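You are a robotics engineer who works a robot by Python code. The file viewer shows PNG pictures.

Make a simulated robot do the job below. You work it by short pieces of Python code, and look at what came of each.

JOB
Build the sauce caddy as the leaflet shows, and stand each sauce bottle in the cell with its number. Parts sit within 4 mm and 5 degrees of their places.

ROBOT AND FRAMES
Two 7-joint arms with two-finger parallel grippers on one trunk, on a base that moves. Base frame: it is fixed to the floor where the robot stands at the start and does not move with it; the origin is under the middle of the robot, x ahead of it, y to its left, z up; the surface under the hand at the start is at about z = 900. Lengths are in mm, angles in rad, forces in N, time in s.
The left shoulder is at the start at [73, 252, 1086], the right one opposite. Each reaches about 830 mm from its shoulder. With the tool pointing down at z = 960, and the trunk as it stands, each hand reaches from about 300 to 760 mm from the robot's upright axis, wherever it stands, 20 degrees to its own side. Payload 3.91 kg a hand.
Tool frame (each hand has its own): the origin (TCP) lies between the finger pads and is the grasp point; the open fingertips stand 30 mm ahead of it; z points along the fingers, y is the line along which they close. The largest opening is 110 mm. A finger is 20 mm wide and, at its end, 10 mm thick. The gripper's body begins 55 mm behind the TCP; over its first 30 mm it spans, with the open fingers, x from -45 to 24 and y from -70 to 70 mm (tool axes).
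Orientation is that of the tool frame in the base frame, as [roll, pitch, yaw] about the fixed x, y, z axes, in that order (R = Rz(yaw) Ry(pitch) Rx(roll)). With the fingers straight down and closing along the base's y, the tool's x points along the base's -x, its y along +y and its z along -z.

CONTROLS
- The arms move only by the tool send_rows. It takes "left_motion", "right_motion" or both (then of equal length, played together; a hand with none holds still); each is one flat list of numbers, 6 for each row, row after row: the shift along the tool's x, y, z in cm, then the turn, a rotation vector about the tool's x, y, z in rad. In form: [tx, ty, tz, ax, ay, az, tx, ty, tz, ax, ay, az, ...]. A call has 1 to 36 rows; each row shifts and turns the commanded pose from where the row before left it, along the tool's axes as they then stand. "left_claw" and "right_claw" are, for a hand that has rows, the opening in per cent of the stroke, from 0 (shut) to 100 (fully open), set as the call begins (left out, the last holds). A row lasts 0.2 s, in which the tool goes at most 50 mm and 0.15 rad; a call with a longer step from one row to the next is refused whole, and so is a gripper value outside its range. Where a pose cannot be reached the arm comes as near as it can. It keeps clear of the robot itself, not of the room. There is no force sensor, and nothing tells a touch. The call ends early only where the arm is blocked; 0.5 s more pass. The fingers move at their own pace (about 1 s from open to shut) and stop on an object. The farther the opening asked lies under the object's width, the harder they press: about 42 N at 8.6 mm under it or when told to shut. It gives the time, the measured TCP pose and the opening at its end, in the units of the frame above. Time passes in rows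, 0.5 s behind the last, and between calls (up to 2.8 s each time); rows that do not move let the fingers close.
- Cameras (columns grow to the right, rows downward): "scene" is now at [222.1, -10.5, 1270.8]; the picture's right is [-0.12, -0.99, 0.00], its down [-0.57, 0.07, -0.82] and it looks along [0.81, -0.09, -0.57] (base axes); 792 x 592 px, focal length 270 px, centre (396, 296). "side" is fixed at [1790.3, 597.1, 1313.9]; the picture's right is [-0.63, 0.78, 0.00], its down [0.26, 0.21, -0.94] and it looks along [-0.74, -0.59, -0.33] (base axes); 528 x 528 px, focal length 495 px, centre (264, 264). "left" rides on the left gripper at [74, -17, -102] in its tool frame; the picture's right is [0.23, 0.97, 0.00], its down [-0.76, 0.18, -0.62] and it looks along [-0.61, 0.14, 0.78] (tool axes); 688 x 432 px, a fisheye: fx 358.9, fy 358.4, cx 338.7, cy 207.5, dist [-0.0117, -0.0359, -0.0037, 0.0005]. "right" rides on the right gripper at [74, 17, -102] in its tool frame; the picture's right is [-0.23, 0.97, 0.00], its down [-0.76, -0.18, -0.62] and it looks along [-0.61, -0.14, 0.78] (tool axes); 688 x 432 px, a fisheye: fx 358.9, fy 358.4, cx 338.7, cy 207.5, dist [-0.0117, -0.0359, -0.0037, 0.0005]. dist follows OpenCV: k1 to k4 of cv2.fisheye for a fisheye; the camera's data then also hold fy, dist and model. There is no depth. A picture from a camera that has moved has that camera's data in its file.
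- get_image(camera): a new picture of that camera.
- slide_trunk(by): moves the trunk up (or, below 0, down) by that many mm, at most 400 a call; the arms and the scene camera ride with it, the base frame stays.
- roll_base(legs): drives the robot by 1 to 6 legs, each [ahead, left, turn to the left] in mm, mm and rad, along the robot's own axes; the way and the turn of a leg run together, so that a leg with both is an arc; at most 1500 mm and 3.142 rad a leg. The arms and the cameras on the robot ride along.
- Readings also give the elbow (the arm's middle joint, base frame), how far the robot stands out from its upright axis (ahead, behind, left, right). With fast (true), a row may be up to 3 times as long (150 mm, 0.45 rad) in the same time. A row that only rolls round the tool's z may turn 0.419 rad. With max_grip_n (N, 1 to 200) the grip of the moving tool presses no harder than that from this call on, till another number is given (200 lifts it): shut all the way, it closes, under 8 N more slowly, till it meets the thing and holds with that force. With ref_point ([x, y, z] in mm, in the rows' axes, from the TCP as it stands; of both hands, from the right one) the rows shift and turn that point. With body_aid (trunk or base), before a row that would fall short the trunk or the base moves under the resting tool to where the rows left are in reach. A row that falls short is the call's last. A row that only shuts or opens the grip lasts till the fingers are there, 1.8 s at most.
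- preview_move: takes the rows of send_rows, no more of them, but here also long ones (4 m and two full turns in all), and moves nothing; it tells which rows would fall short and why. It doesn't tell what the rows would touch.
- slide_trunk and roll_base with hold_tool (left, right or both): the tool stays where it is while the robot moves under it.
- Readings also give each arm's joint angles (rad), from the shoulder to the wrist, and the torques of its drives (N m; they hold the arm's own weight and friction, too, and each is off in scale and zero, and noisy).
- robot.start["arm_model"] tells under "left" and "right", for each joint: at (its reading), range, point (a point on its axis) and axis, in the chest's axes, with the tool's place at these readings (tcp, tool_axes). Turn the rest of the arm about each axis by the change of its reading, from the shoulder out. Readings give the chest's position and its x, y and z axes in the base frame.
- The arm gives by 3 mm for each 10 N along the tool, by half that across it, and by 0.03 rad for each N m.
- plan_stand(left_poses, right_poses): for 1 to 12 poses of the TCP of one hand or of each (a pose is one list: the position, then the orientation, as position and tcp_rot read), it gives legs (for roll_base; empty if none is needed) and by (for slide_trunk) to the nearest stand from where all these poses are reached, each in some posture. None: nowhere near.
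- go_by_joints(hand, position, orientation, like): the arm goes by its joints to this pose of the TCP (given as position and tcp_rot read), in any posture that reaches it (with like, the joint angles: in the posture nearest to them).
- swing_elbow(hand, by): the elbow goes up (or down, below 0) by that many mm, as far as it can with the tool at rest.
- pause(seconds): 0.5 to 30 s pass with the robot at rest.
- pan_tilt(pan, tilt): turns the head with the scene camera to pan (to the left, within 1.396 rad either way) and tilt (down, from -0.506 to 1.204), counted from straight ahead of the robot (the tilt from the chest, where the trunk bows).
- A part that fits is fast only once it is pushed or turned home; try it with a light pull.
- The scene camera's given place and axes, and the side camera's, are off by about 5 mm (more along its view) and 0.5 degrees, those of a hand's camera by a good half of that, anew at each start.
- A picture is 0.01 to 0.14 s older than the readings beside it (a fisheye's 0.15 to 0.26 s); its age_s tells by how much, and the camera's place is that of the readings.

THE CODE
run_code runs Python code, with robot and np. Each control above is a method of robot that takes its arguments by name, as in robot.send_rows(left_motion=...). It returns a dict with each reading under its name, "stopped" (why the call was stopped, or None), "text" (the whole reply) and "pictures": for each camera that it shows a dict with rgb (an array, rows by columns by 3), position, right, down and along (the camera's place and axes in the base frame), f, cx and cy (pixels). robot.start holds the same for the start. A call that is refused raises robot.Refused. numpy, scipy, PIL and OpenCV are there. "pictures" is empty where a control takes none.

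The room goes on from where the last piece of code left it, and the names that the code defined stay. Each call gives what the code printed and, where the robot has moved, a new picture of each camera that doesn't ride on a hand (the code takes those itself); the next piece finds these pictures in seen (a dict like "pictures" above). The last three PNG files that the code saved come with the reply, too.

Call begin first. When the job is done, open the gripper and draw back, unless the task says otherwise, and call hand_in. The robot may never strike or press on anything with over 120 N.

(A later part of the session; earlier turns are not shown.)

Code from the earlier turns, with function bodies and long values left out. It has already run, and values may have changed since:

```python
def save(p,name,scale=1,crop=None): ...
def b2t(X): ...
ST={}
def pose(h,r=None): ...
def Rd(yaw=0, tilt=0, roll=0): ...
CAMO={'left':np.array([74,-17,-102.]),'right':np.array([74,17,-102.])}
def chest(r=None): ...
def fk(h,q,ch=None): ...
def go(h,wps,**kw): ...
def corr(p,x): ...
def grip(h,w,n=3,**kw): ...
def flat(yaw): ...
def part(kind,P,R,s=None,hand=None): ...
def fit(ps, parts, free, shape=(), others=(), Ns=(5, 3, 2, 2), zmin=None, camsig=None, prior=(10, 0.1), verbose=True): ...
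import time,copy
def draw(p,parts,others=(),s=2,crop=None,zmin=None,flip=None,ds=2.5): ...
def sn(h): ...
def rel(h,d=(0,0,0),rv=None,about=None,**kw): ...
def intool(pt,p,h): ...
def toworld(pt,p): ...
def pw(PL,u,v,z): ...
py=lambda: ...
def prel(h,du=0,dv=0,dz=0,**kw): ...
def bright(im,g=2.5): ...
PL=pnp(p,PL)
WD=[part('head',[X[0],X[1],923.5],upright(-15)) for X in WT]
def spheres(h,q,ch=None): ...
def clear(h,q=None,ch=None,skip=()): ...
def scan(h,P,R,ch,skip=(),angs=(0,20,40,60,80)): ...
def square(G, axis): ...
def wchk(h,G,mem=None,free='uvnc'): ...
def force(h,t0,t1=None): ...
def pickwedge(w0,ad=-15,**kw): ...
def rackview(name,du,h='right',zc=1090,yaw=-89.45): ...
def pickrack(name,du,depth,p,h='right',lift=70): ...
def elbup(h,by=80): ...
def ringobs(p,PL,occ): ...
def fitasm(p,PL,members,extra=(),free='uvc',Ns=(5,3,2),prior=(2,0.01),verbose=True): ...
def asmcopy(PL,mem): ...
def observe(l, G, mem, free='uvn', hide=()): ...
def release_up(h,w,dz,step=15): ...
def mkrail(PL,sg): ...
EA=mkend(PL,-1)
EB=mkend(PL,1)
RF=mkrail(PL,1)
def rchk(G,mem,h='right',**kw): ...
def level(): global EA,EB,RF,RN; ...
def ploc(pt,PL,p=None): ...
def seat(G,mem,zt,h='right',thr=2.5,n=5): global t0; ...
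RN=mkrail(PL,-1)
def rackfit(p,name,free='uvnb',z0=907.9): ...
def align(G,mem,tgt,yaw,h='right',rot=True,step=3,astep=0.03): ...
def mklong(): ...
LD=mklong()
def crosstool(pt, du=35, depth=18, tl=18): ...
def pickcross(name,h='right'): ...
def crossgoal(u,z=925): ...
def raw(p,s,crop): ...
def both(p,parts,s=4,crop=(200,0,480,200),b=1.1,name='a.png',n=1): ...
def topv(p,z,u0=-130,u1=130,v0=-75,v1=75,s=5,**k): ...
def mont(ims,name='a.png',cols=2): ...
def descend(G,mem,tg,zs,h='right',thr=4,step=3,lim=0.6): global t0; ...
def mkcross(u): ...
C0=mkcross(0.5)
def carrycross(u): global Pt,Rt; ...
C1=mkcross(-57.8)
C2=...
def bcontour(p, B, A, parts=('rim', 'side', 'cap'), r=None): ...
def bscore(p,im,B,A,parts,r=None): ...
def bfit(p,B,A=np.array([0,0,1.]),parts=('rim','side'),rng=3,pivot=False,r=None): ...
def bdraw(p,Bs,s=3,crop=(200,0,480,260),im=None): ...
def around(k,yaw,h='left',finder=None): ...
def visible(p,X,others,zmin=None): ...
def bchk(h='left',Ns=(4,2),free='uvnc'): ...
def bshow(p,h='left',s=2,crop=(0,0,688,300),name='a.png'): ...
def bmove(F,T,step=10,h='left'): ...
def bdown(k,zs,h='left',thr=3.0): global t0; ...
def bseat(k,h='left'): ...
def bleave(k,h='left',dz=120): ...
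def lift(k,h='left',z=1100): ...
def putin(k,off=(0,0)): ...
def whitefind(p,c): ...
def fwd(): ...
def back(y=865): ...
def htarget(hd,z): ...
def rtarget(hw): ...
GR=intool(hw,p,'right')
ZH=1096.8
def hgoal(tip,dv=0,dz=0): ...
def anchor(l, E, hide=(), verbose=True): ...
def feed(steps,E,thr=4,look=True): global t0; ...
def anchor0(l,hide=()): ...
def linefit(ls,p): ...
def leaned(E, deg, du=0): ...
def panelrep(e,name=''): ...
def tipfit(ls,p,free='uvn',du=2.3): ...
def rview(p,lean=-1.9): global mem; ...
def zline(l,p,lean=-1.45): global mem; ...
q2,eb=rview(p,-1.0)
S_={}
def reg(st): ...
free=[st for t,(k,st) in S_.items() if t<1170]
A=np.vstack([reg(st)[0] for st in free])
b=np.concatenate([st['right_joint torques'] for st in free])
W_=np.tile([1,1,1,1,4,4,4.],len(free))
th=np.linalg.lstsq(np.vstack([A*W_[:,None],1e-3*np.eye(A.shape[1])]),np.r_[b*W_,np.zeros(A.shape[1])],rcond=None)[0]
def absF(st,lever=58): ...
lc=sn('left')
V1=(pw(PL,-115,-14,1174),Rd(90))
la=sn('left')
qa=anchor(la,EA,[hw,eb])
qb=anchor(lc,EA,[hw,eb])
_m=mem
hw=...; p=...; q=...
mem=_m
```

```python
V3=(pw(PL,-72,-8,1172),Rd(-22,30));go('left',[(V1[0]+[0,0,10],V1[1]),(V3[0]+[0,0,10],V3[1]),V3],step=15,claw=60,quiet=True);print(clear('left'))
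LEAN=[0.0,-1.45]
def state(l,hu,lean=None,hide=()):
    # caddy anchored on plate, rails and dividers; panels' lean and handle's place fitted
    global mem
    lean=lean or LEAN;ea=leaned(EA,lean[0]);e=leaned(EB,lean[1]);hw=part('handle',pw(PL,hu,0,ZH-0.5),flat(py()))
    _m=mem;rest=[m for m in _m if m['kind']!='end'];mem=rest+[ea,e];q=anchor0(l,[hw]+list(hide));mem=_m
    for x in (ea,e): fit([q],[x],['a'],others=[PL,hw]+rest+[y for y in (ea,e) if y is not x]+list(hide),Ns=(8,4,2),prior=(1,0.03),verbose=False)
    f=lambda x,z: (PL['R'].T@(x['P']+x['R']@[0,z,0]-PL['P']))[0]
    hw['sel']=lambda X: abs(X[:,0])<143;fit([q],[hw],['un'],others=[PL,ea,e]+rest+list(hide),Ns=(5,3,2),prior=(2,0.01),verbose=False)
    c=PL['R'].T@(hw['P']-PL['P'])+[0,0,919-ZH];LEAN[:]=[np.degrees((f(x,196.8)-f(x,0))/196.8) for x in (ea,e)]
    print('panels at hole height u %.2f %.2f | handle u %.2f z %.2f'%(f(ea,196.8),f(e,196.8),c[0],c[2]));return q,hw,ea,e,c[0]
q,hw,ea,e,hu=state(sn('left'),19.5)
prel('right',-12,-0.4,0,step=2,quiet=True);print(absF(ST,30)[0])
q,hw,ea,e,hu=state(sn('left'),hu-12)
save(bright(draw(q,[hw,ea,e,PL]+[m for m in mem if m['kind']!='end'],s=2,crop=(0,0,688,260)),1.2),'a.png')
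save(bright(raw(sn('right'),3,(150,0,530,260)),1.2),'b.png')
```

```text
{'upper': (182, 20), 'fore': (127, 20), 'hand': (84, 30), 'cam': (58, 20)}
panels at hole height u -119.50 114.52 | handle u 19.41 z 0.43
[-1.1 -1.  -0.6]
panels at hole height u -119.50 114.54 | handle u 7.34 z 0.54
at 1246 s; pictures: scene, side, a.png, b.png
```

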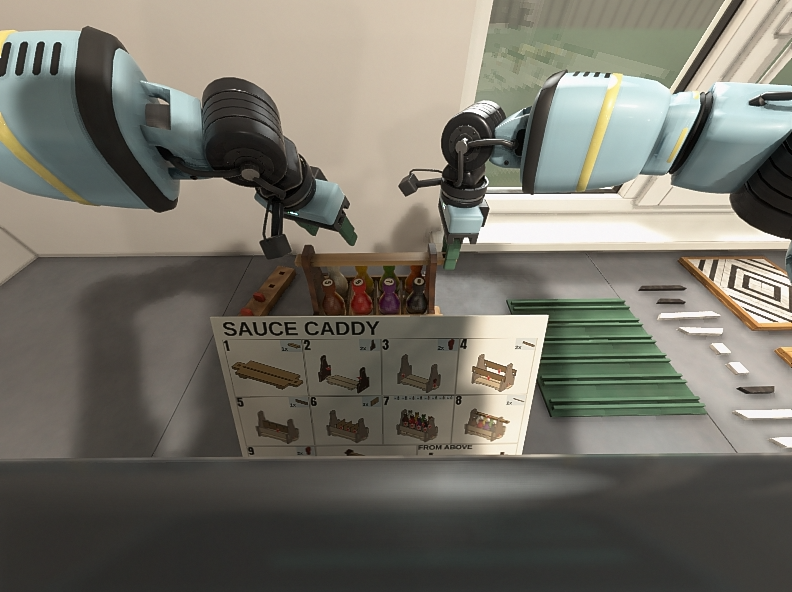

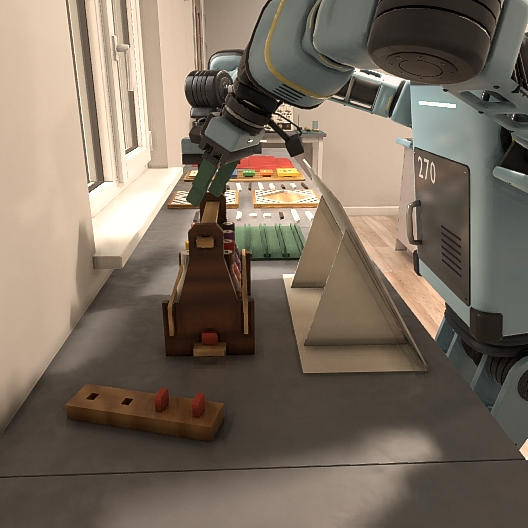

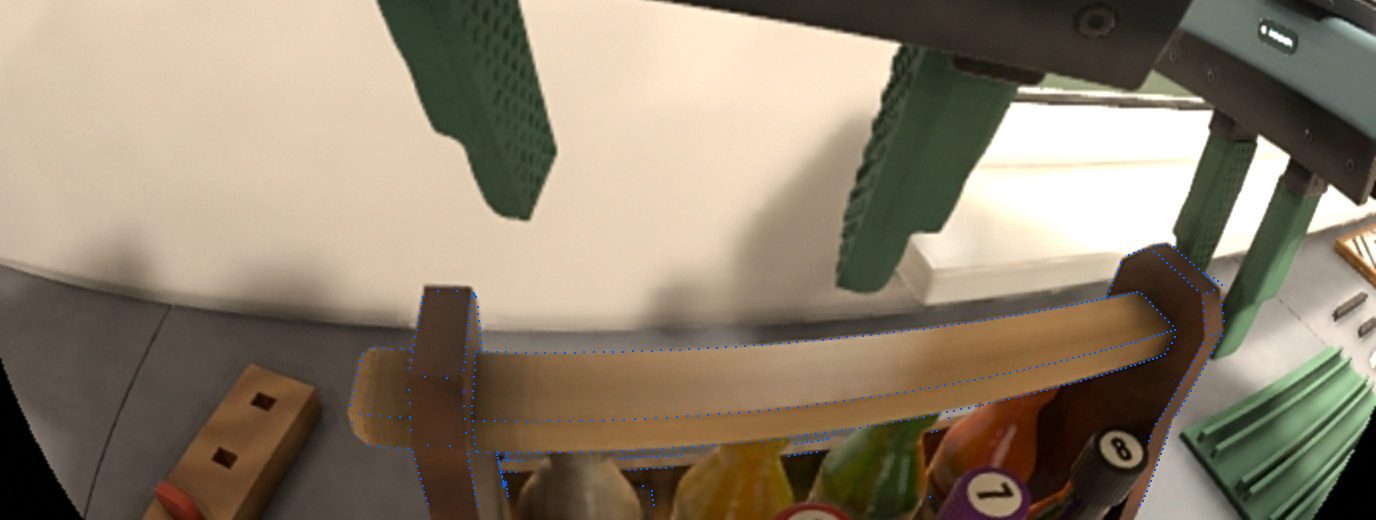

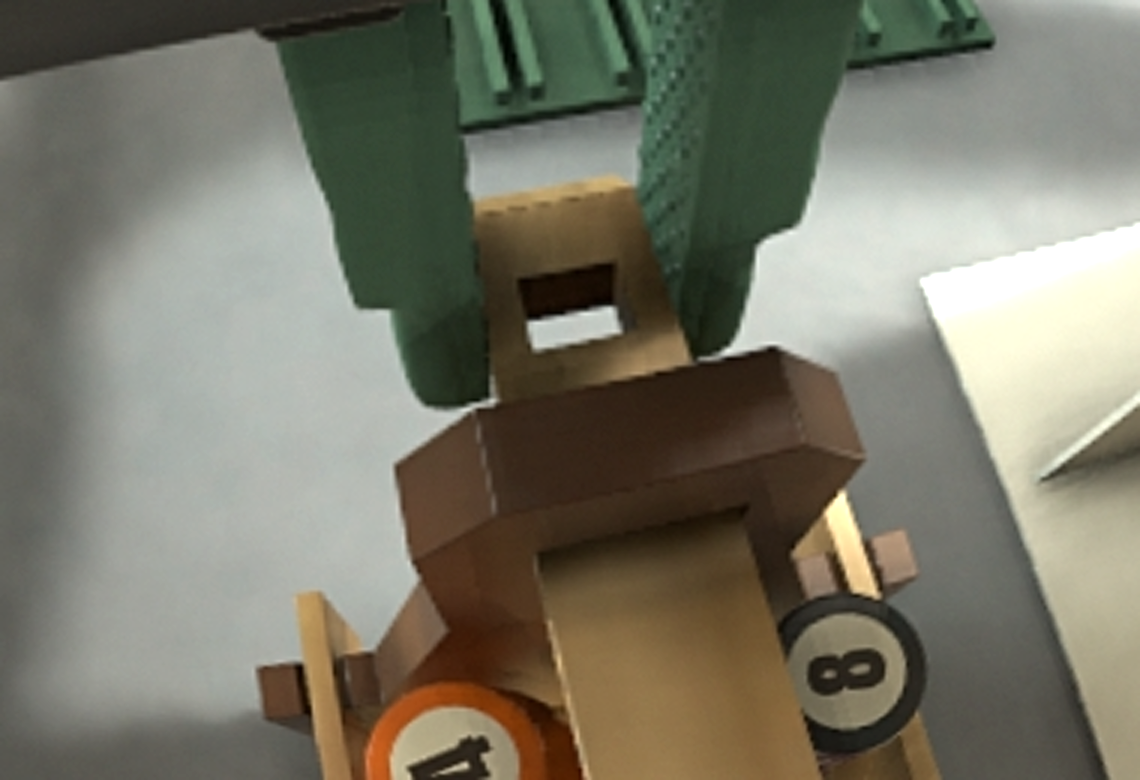

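```python
def rstate(p,lean,hu=None):
    # right camera: anchor on the low parts only, then the right panel's top
    global mem
    _m=mem;rest=[m for m in _m if m['kind']!='end'];e=leaned(EB,lean);hw=toworld(GR,p) if hu is None else part('handle',pw(PL,hu,0,ZH-0.5),flat(py()))
    mem=rest;q=anchor0(p,[hw,e]);mem=_m;hw=toworld(GR,q) if hu is None else hw
    fit([q],[e],['vna'],others=[PL,hw]+rest,Ns=(10,5,2),prior=(0.7,0.03),verbose=False);panelrep(e,'right')
    print('  handle u %.2f'%(PL['R'].T@(hw['P']-PL['P']))[0],'cam shift',(q['position']-p['position']).round(1));return q,e,hw
q2,e2,h2=rstate(sn('right'),-1.45)
prel('right',-11.3,0,0,step=2,quiet=True);print(absF(ST,15)[0])
q,hw,ea,e,hu=state(sn('left'),hu-11.3)
q2,e2,h2=rstate(sn('right'),-1.45)
prel('right',0,0,-0.6,step=1,quiet=True);print(absF(ST,15)[0])
prel('right',-hu,0,0,step=1,quiet=True);print(absF(ST,15)[0])
q,hw,ea,e,hu=state(sn('left'),0,lean=[LEAN[0],-0.7])
q2,e2,h2=rstate(sn('right'),-0.7)
save(bright(draw(q,[hw,ea,e,PL]+[m for m in mem if m['kind']!='end'],s=2,crop=(0,0,688,260)),1.2),'a.png')
save(bright(draw(q2,[h2,e2,PL]+[m for m in mem if m['kind']!='end'],s=3,crop=(150,0,530,260)),1.2),'b.png')
```

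```text
right foot [122.78   0.   -20.26] hole [114.14  -0.   176.35] lean -2.51
  handle u 7.69 cam shift [-0.1 -3.  -1.4]
[ 0.1 -0.3 -1.4]
panels at hole height u -119.50 114.56 | handle u -3.75 z 0.57
right foot [121.86   0.   -19.85] hole [113.28   0.   176.76] lean -2.50
  handle u -4.27 cam shift [ 0.3 -2.7 -1.5]
[-0.2 -0.2 -1.3]
[-0.4 -0.5  1.8]
panels at hole height u -119.48 117.02 | handle u -0.63 z 0.21
right foot [121.82  -0.   -20.15] hole [116.55  -0.   176.58] lean -1.53
  handle u -1.22 cam shift [-0.6 -1.9 -1.9]
at 1251 s; pictures: scene, side, a.png, b.png
```

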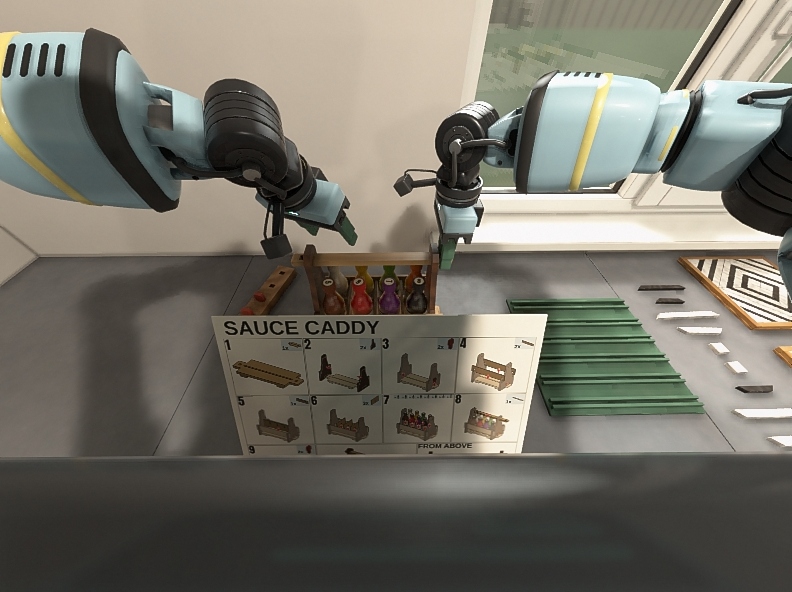

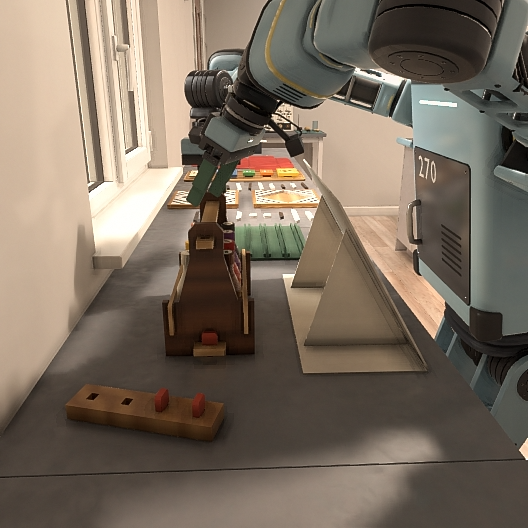

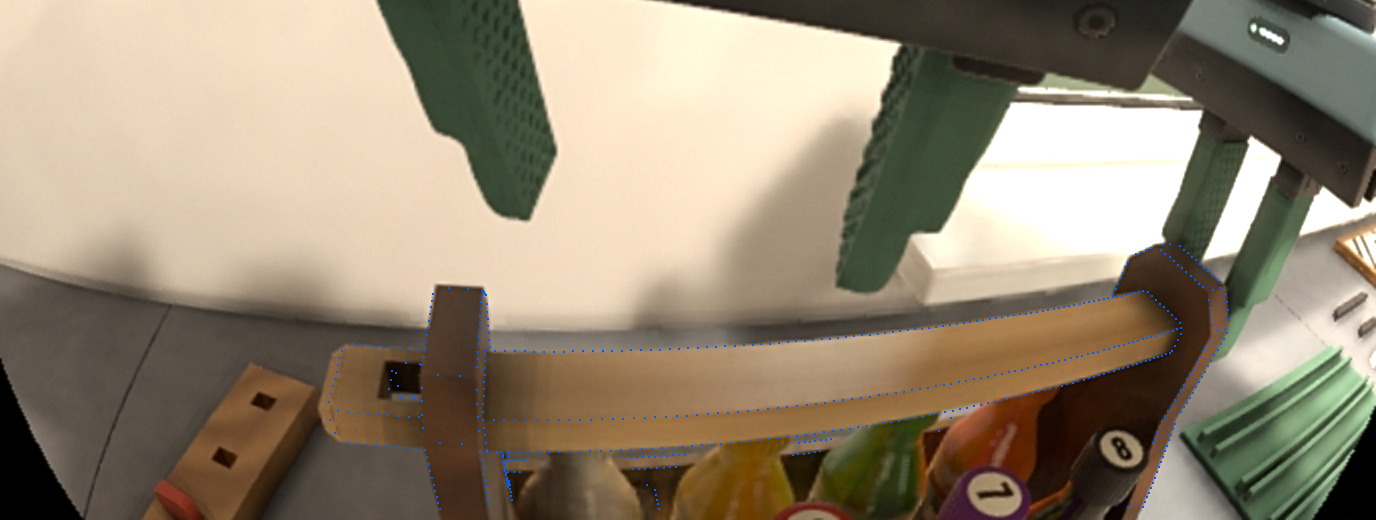

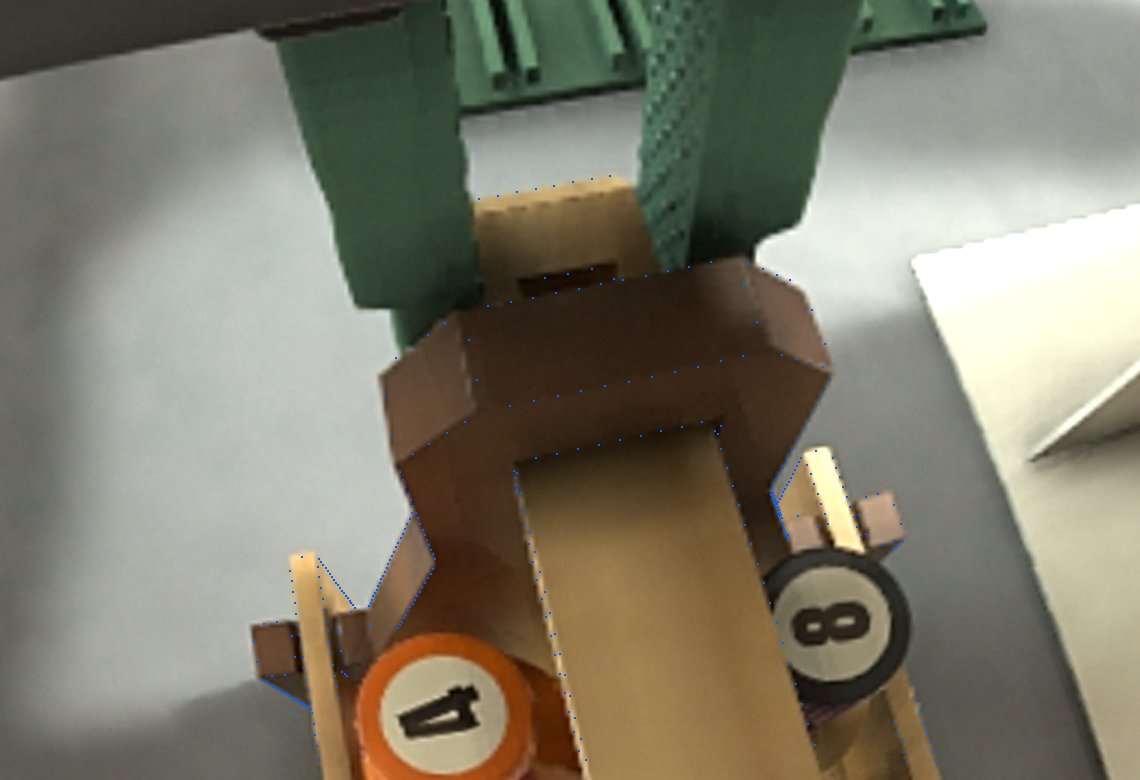

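```python
ref=sn('left')
grip('right',38,5);l2=sn('left')
P0,R0_=pose('right');U=PL['R'][:,0]
go('right',[(P0+U*20,R0_),(P0+U*30+[0,0,70],R0_)],step=8);print(clear('right'))
l3=sn('left');r1=sn('right')
mont([bright(raw(x,2,(0,0,688,200)),1.2) for x in (ref,l2,l3)],'a.png',1)
save(bright(raw(r1,3,(150,0,530,260)),1.2),'b.png')
```

```text
right P [ 791.4  738.9 1183.8] rot(xyz vs down) [  0.    1.  -89.1] w 38.3 q [2.136, 0.438, -1.859, 1.459, -1.168, 1.506, -0.634] elb [ 591.  499. 1379.]
{'upper': (177, 20), 'fore': (187, 20), 'hand': (112, 30), 'cam': (154, 30)}
at 1258 s; pictures: scene, side, a.png, b.png
```

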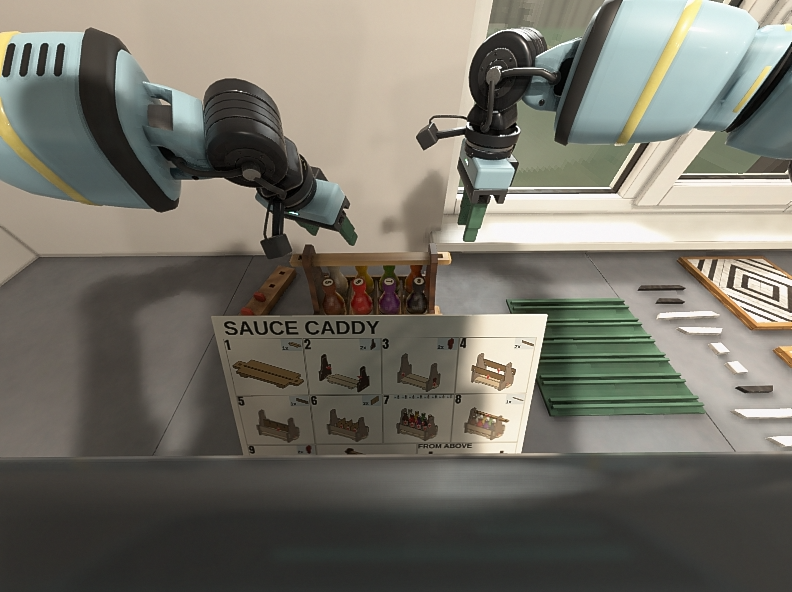

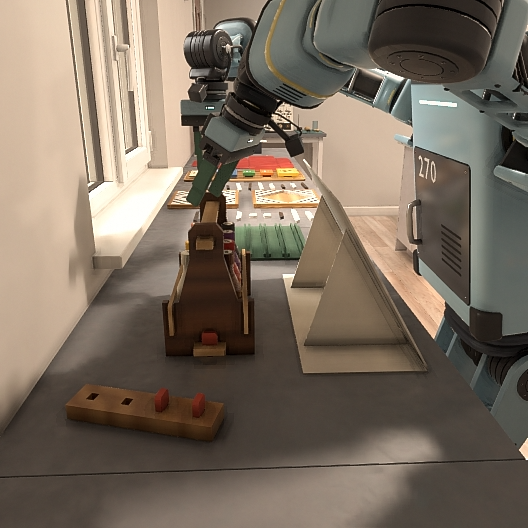

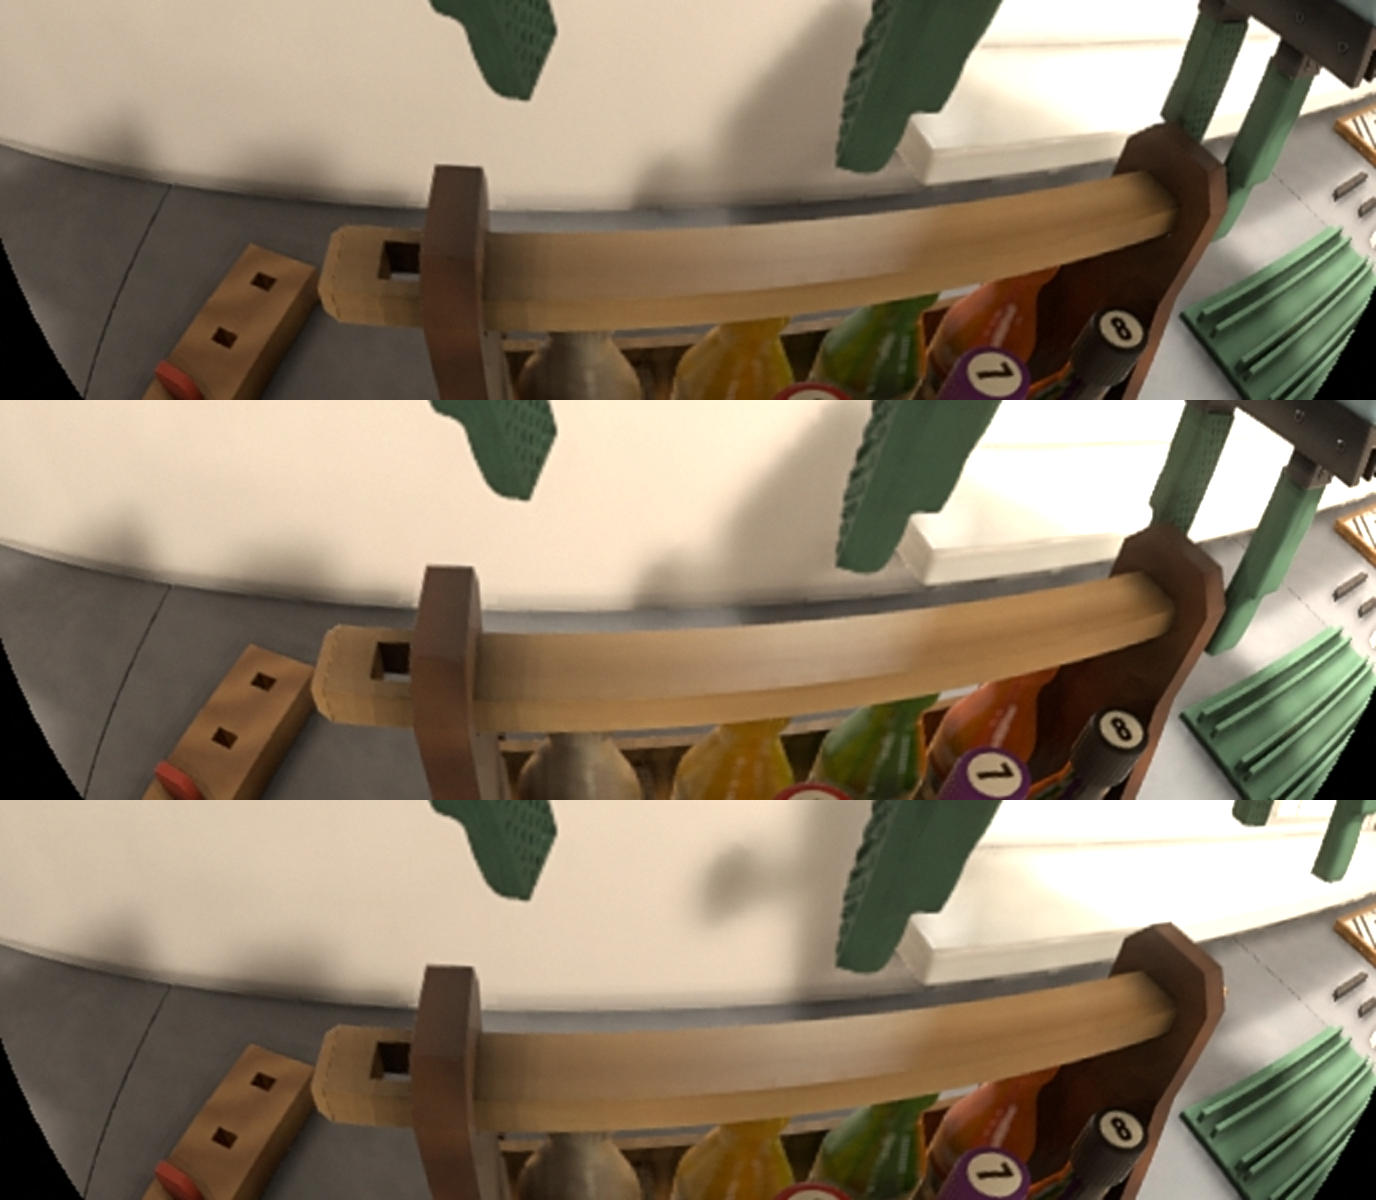

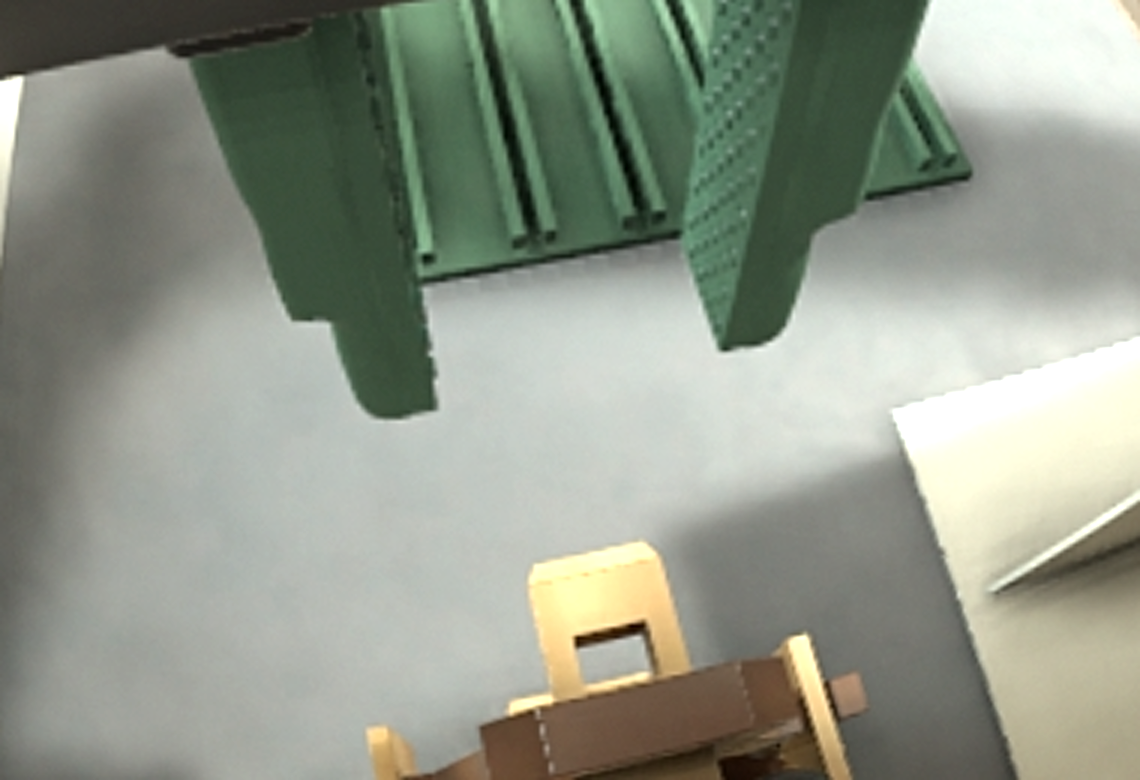

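```python
def camview(h,C,yaw,tilt):
    R=Rd(yaw,tilt);return np.array(C,float)-R@CAMO[h],R
VR=[camview('right',[660,585,1170],50,33),camview('right',[900,660,1240],-215,5)]
VL=[camview('left',[665,1215,1170],-48,33),camview('left',[900,1150,1240],215,5)]
for V in VR: print(V[0].round());scan('right',*V,chest(),angs=(20,45))
for V in VL: print(V[0].round());scan('left',*V,chest(),angs=(20,45))
```

```text
[ 749.  664. 1125.]
 dist 382
   20 err 2.0 [ 2.3   0.96 -2.21  2.06 -1.41  0.73 -3.  ] [ 488.  357. 1360.] {'upper': (234, 20), 'fore': (112, 20), 'hand': (66, 20), 'cam': (86, 20)}
   45 err 11.4 [ 2.45  0.87 -2.42  2.06 -1.31  0.6  -3.  ] [ 487.  373. 1395.] {'upper': (237, 20), 'fore': (112, 20), 'hand': (67, 20), 'cam': (83, 20)}
[ 842.  721. 1145.]
 dist 566
   20 err 0.0 [ 2.03  0.36 -1.92  1.17 -1.12  1.5   1.35] [ 611.  525. 1349.] {'upper': (150, 20), 'fore': (124, 'wall'), 'hand': (82, 30), 'cam': (102, 'wall')}
   45 err 0.0 [ 2.24  0.24 -2.35  1.17 -0.74  1.31  1.2 ] [ 597.  558. 1404.] {'upper': (170, 20), 'fore': (124, 'wall'), 'hand': (82, 30), 'cam': (102, 'wall')}
[ 756. 1139. 1125.]
 dist 397
   20 err 4.3 [ 2.47  1.05 -2.43  2.   -1.25  0.7   3.  ] [ 452. 1398. 1367.] {'upper': (233, 20), 'fore': (135, 20), 'hand': (81, 20), 'cam': (121, 20)}
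   45 err 1.4 [ 2.56  0.98 -2.57  2.   -1.16  0.62  2.97] [ 453. 1388. 1389.] {'upper': (235, 20), 'fore': (135, 20), 'hand': (82, 20), 'cam': (119, 20)}
[ 842. 1089. 1145.]
 dist 558
   20 err 0.0 [ 2.06  0.51 -1.97  1.23 -1.12  1.51  1.24] [ 592. 1258. 1352.] {'upper': (157, 20), 'fore': (124, 'wall'), 'hand': (84, 30), 'cam': (102, 'wall')}
   45 err 0.0 [ 2.28  0.37 -2.43  1.23 -0.74  1.3   1.09] [ 583. 1221. 1410.] {'upper': (175, 20), 'fore': (124, 'wall'), 'hand': (84, 30), 'cam': (102, 'wall')}
at 1258 s; pictures: none, as the robot has not moved
```

```python
VR=[camview('right',[660,625,1185],30,30),camview('right',[905,690,1255],-210,5)]
VL=[camview('left',[660,1185,1185],-30,30),camview('left',[905,1120,1255],210,5)]
for V in VR[:1]: print(V[0].round());scan('right',*V,chest(),angs=(20,))
for V in VL[:1]: print(V[0].round());scan('left',*V,chest(),angs=(20,))
EV=[sn('right'),sn('left')]
go('right',[([810,720,1190],Rd(-150,0)),VR[1]],claw=70,step=20,quiet=True);print(clear('right'));EV.append(sn('right'))
go('left',[([770,1080,1200],Rd(-25,25)),VL[0]],claw=70,step=20,quiet=True);print(clear('left'));EV.append(sn('left'))
mont([bright(raw(x,1,(0,0,688,432)),1.2) for x in EV],'a.png',2)
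```

```text
[ 768.  668. 1134.]
 dist 385
   20 err 0.0 [ 2.27  0.87 -2.14  2.05 -1.63  0.87 -2.47] [ 509.  377. 1369.] {'upper': (228, 20), 'fore': (110, 20), 'hand': (92, 20), 'cam': (53, 20)}
[ 768. 1142. 1134.]
 dist 391
   20 err 0.0 [ 2.42  1.02 -2.33  2.02 -1.51  0.82 -2.73] [ 463. 1392. 1368.] {'upper': (230, 20), 'fore': (128, 20), 'hand': (96, 20), 'cam': (87, 20)}
{'upper': (158, 20), 'fore': (122, 'wall'), 'hand': (94, 30), 'cam': (95, 'wall')}
{'upper': (222, 20), 'fore': (130, 20), 'hand': (97, 20), 'cam': (87, 20)}
at 1266 s; pictures: scene, side, a.png
```

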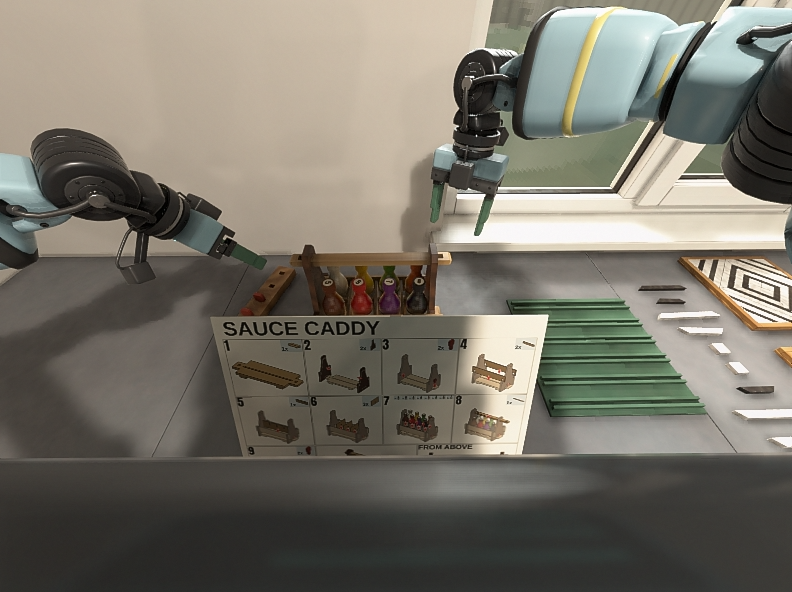

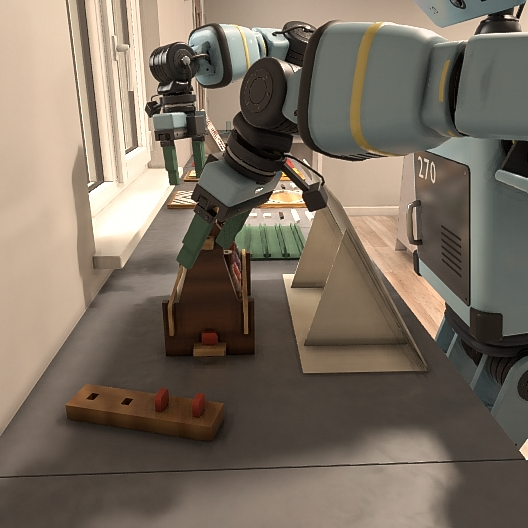

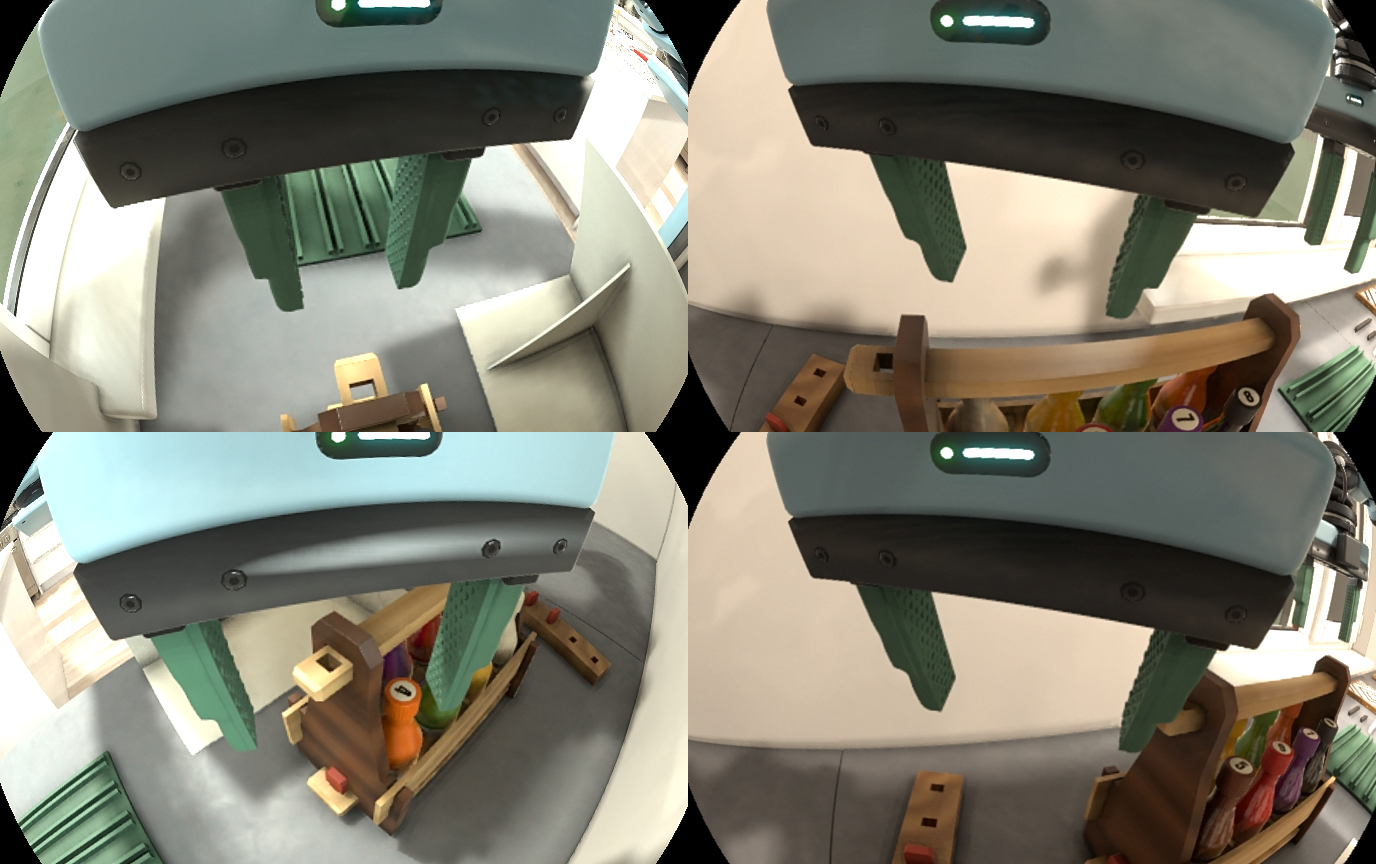

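```python
EV=[EV[2],EV[3]]
go('left',[([790,1130,1190],Rd(90,5)),VL[1]],claw=90,step=20,quiet=True);print(clear('left'));EV.append(sn('left'))
go('left',[([800,1200,1230],Rd(120,0))],step=25,quiet=True)
V=camview('right',[935,790,1280],-185,3);go('right',[(V[0],V[1])],claw=95,step=20,quiet=True);print(clear('right'));EV.append(sn('right'))
go('right',[([800,640,1220],Rd(-100,0))],step=25,quiet=True)
V=camview('left',[935,1000,1285],183,3);go('left',[([850,1100,1210],Rd(170,0)),(V[0],V[1])],claw=95,step=20,quiet=True);print(clear('left'));EV.append(sn('left'))
def bundle(ps,parts,free,Ns=(8,5,3,2),sig=(1.5,0.003),prior=(2,0.02),others=()):
    ps=[dict(q) for q in ps]
    for N in Ns:
        dc=fit(ps,parts,free,others=others,Ns=(N,),camsig=sig,prior=prior,verbose=(N==Ns[-1]))
        new=[]
        for q,d in zip(ps,dc):
            c=corr(q,d);c=dict(c);c['tools']=q['tools'];new.append(c)
        ps=new
    return ps
def uvz(X): return (PL['R'].T@(X-PL['P'])+[0,0,919]).round(2)
def survey(ps,lean=(0,-1.3),hu=-2.5,extra=(),efree=()):
    ea=leaned(EA,lean[0]);e=leaned(EB,lean[1]);rf=dict(RF);rn=dict(RN);hw=part('handle',pw(PL,hu,0,ZH-0.5),flat(py()));hw['sel']=lambda X: abs(X[:,0])<143
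    parts=[dict(PL),ea,e,rf,rn,hw]+list(extra)
    qs=bundle(ps,parts,['','uvnab','uvnab','uvn','uvn','uvn']+list(efree),others=[LD,C0,C1,C2])
    for n,x in(('left',ea),('right',e)): print(n,'foot',uvz(x['P']),'hole',uvz(x['P']+x['R']@[0,196.8,0]),'yaw %.2f'%np.degrees(np.arcsin(x['R'][:,0]@PL['R'][:,0])))
    print('rails',uvz(rf['P']),uvz(rn['P']),'handle',uvz(hw['P']));return qs,parts
qs,parts=survey(EV)
mont([bright(draw(x,parts,others=[LD,C0,C1,C2],s=2,crop=(0,0,688,260)),1.3) for x in qs[:1]+qs[2:]],'a.png',1)
```

```text
{'upper': (159, 20), 'fore': (124, 'wall'), 'hand': (92, 30), 'cam': (96, 'wall')}
{'upper': (128, 20), 'fore': (113, 'wall'), 'hand': (107, 30), 'cam': (66, 'wall')}
{'upper': (133, 20), 'fore': (114, 'wall'), 'hand': (116, 30), 'cam': (66, 'wall')}
fit n 5612 med|r| 0.23 inl 0.88 sd [0.13 0.38 0.23 0.14 0.21 0.13 0.37 0.19 0.12 0.16 0.18 0.39 0.1  0.19 0.38 0.15 0.26 0.15 0.35]
left foot [-119.8     0.44  900.89] hole [-119.66    0.44 1097.69] yaw 0.29
right foot [120.64   0.64 900.99] hole [ 114.09    0.64 1097.68] yaw 0.50
rails [ -0.38  58.88 945.24] [ -0.68 -57.97 945.31] handle [  -3.34    0.91 1097.22]
at 1286 s; pictures: scene, side
```

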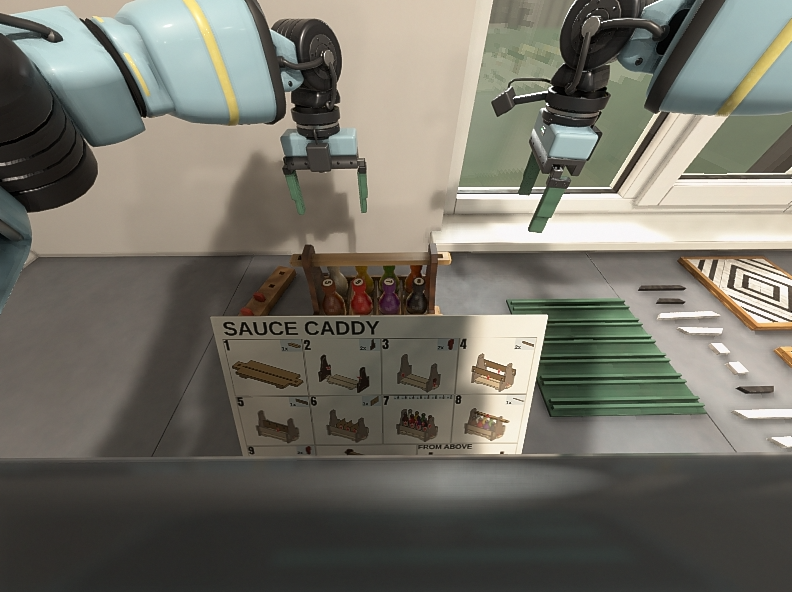

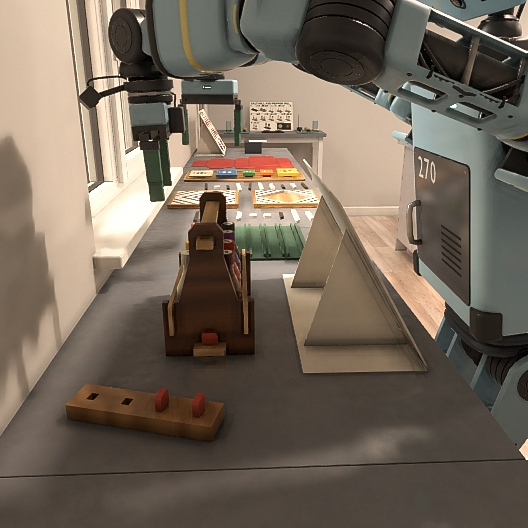

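```python
print([(w['kind'],w['P'].round(1),w['R'].round(2).tolist(),w['s']) for w in WD[:2]])
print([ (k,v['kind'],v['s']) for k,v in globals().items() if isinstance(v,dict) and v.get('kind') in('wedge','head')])
_,EAc,EBc,RFc,RNc,HW=parts
def wtool(w,side,z=32.2):
    # vertical tool, closing across the head's width; side=+1: camera toward -y', -1: toward +y'
    a=w['R'][:,0]*np.sign(w['R'][0,0]);yaw=np.degrees(np.arctan2(a[1],a[0]))+(90 if side>0 else 270);R=Rd(yaw)
    return w['P']+R[:,0]*5.5+[0,0,z],R
for i,sd in((0,-1),(1,1)): P_,R_=wtool(WD[i],sd);print(P_);scan('left',P_,R_,chest(),angs=(20,45))
scan('left',pw(PL,-140,0,1135),Rd(270.7),chest(),angs=(20,45));scan('left',pw(PL,134,0,1135),Rd(90.7),chest(),angs=(20,45))
mont([bright(draw(x,parts,others=[LD,C0,C1,C2],s=2,crop=(0,0,688,260)),1.3) for x in (qs[0],qs[3])],'a.png',1)
```

```text
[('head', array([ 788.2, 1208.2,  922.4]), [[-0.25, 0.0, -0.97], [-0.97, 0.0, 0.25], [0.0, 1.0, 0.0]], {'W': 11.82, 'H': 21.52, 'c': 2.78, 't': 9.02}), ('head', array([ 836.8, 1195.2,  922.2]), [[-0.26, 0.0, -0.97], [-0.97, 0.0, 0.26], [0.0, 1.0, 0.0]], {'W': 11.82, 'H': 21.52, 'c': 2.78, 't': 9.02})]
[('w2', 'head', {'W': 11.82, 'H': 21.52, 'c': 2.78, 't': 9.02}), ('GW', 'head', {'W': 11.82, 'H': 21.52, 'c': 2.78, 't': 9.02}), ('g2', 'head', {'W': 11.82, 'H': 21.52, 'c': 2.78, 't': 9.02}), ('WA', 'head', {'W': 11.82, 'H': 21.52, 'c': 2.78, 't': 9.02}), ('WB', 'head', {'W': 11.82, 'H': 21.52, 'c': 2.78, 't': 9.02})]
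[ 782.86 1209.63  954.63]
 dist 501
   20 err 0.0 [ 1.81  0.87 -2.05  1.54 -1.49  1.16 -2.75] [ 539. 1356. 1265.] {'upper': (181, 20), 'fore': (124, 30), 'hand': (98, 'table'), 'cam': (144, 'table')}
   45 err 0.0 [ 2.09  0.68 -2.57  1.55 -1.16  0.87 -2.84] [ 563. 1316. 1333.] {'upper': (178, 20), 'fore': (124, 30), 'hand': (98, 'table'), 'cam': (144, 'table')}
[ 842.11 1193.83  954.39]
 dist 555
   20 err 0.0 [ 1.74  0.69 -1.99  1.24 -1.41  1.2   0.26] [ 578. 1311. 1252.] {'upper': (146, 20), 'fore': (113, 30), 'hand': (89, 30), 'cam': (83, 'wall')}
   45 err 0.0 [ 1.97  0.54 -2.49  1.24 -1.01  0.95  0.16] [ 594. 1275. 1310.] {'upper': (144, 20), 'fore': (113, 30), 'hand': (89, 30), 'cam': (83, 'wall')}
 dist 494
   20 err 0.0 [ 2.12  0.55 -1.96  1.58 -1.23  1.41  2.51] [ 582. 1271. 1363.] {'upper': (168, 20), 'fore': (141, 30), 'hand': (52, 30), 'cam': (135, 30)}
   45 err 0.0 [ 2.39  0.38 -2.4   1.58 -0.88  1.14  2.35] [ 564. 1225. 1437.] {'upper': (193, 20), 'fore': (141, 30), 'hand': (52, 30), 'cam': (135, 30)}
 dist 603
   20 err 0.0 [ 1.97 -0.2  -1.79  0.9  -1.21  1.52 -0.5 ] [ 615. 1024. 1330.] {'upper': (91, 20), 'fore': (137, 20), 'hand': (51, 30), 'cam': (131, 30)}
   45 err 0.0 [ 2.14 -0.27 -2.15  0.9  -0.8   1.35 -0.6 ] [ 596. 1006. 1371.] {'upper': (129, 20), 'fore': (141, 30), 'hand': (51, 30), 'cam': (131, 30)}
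at 1286 s; pictures: a.png
```

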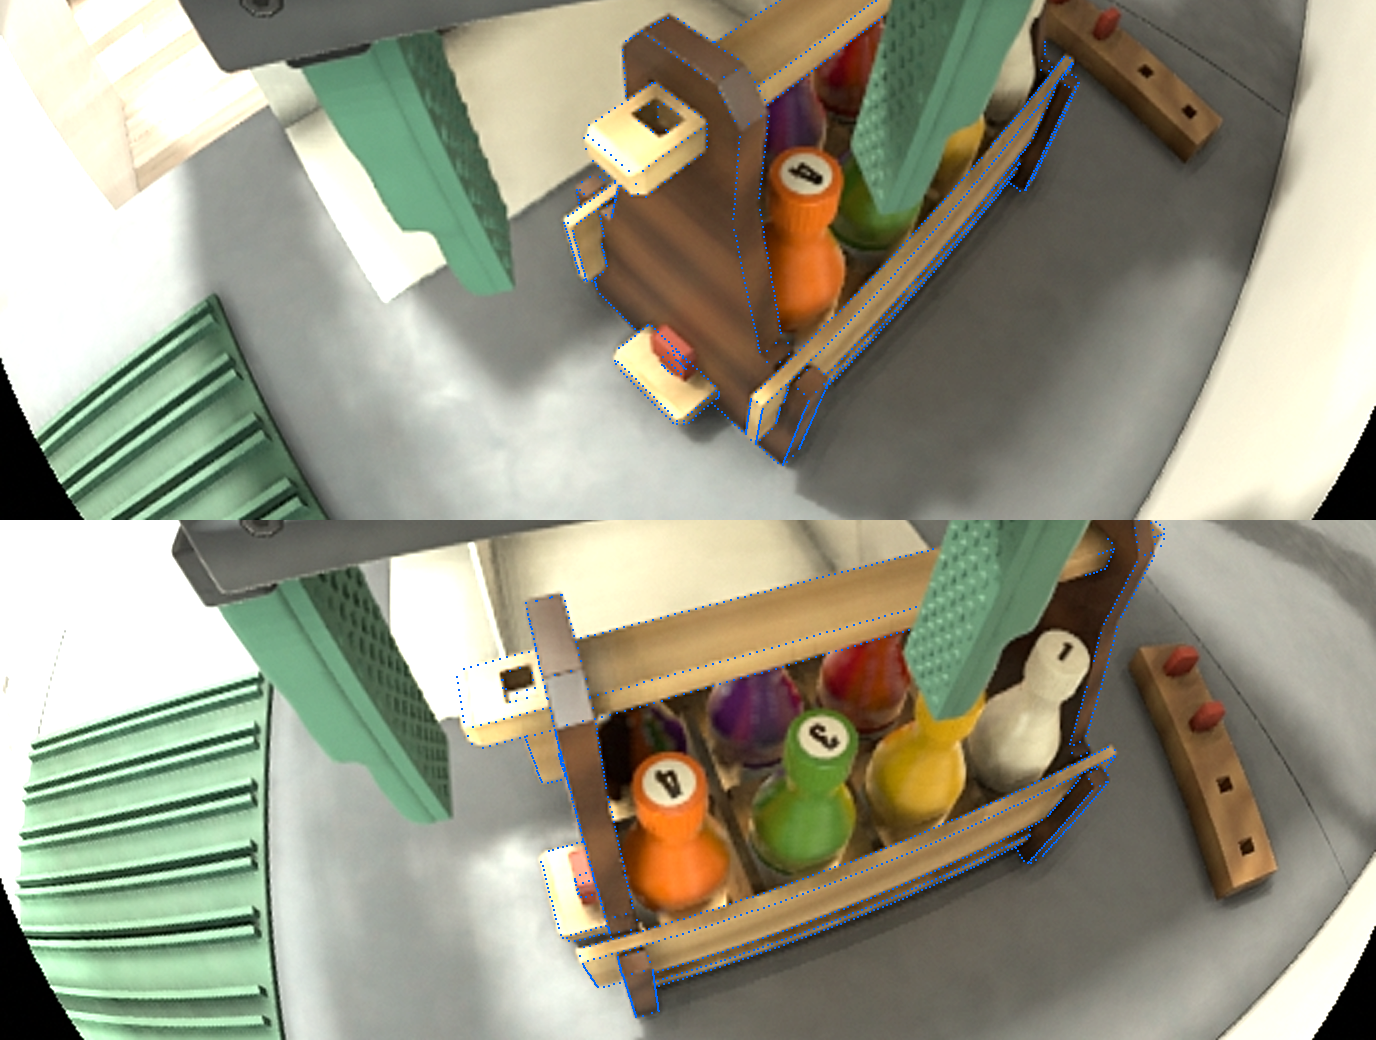

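```python
def pickw(w0):
    w=copy.deepcopy(w0);P_,R_=wtool(w,1)
    go('left',[(P_+[0,0,130],R_),(P_+[0,0,35],R_)],claw=36,step=20,quiet=True);print(clear('left'))
    for dz,st in((10,8),(0,3)):
        p=sn('left');fit([p],[w],['unb'],Ns=(6,3,2),prior=(2,0.01),verbose=False);print(w['P'].round(2))
        rel('left',wtool(w,1)[0]+[0,0,dz]-p['tools']['left'][0],step=st,claw=31,quiet=True)
    p=sn('left');fit([p],[w],['unb'],Ns=(4,2),prior=(1,0.01),verbose=False);d=wtool(w,1)[0]-p['tools']['left'][0];print('to go',d)
    if abs(d).max()>0.9: rel('left',d,step=1.5,quiet=True)
    im0=bright(draw(p,[w],s=5,crop=(270,80,430,220),ds=1.5),1.4)
    print('width',grip('left',0,7,max_grip_n=30));p=sn('left');fit([p],[w],['un'],Ns=(4,2),prior=(1,0.02),verbose=False);G=intool(w,p,'left');square(G,0)
    rel('left',[0,0,40],step=4,quiet=True)
    p=sn('left');g0=G['P'].copy();fit([p],[G],['un'],Ns=(4,2),prior=(1,0.02));print(g0,G['P'],G['R'].round(3),ST['left_width'])
    mont([im0,bright(draw(p,[G],s=5,crop=(270,80,430,220),ds=1.5),1.4)],'a.png',2);return G
go('left',[([850,1170,1200],Rd(170))],claw=36,step=25,quiet=True)
GW=pickw(WD[1])
```

```text
{'upper': (155, 20), 'fore': (123, 30), 'hand': (90, 30), 'cam': (80, 'wall')}
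[ 836.8  1195.09  922.19]
[ 835.31 1195.3   922.19]
to go [-0.26 -0.5  -1.16]
width 22.9
fit n 28 med|r| 0.23 inl 0.93 sd [0.22 0.2 ]
[-4.86  0.24 31.22] [-4.81  0.16 31.22] [[-0. -0. -1.]
 [ 1. -0. -0.]
 [ 0. -1.  0.]] 22.9
at 1300 s; pictures: scene, side, a.png
```

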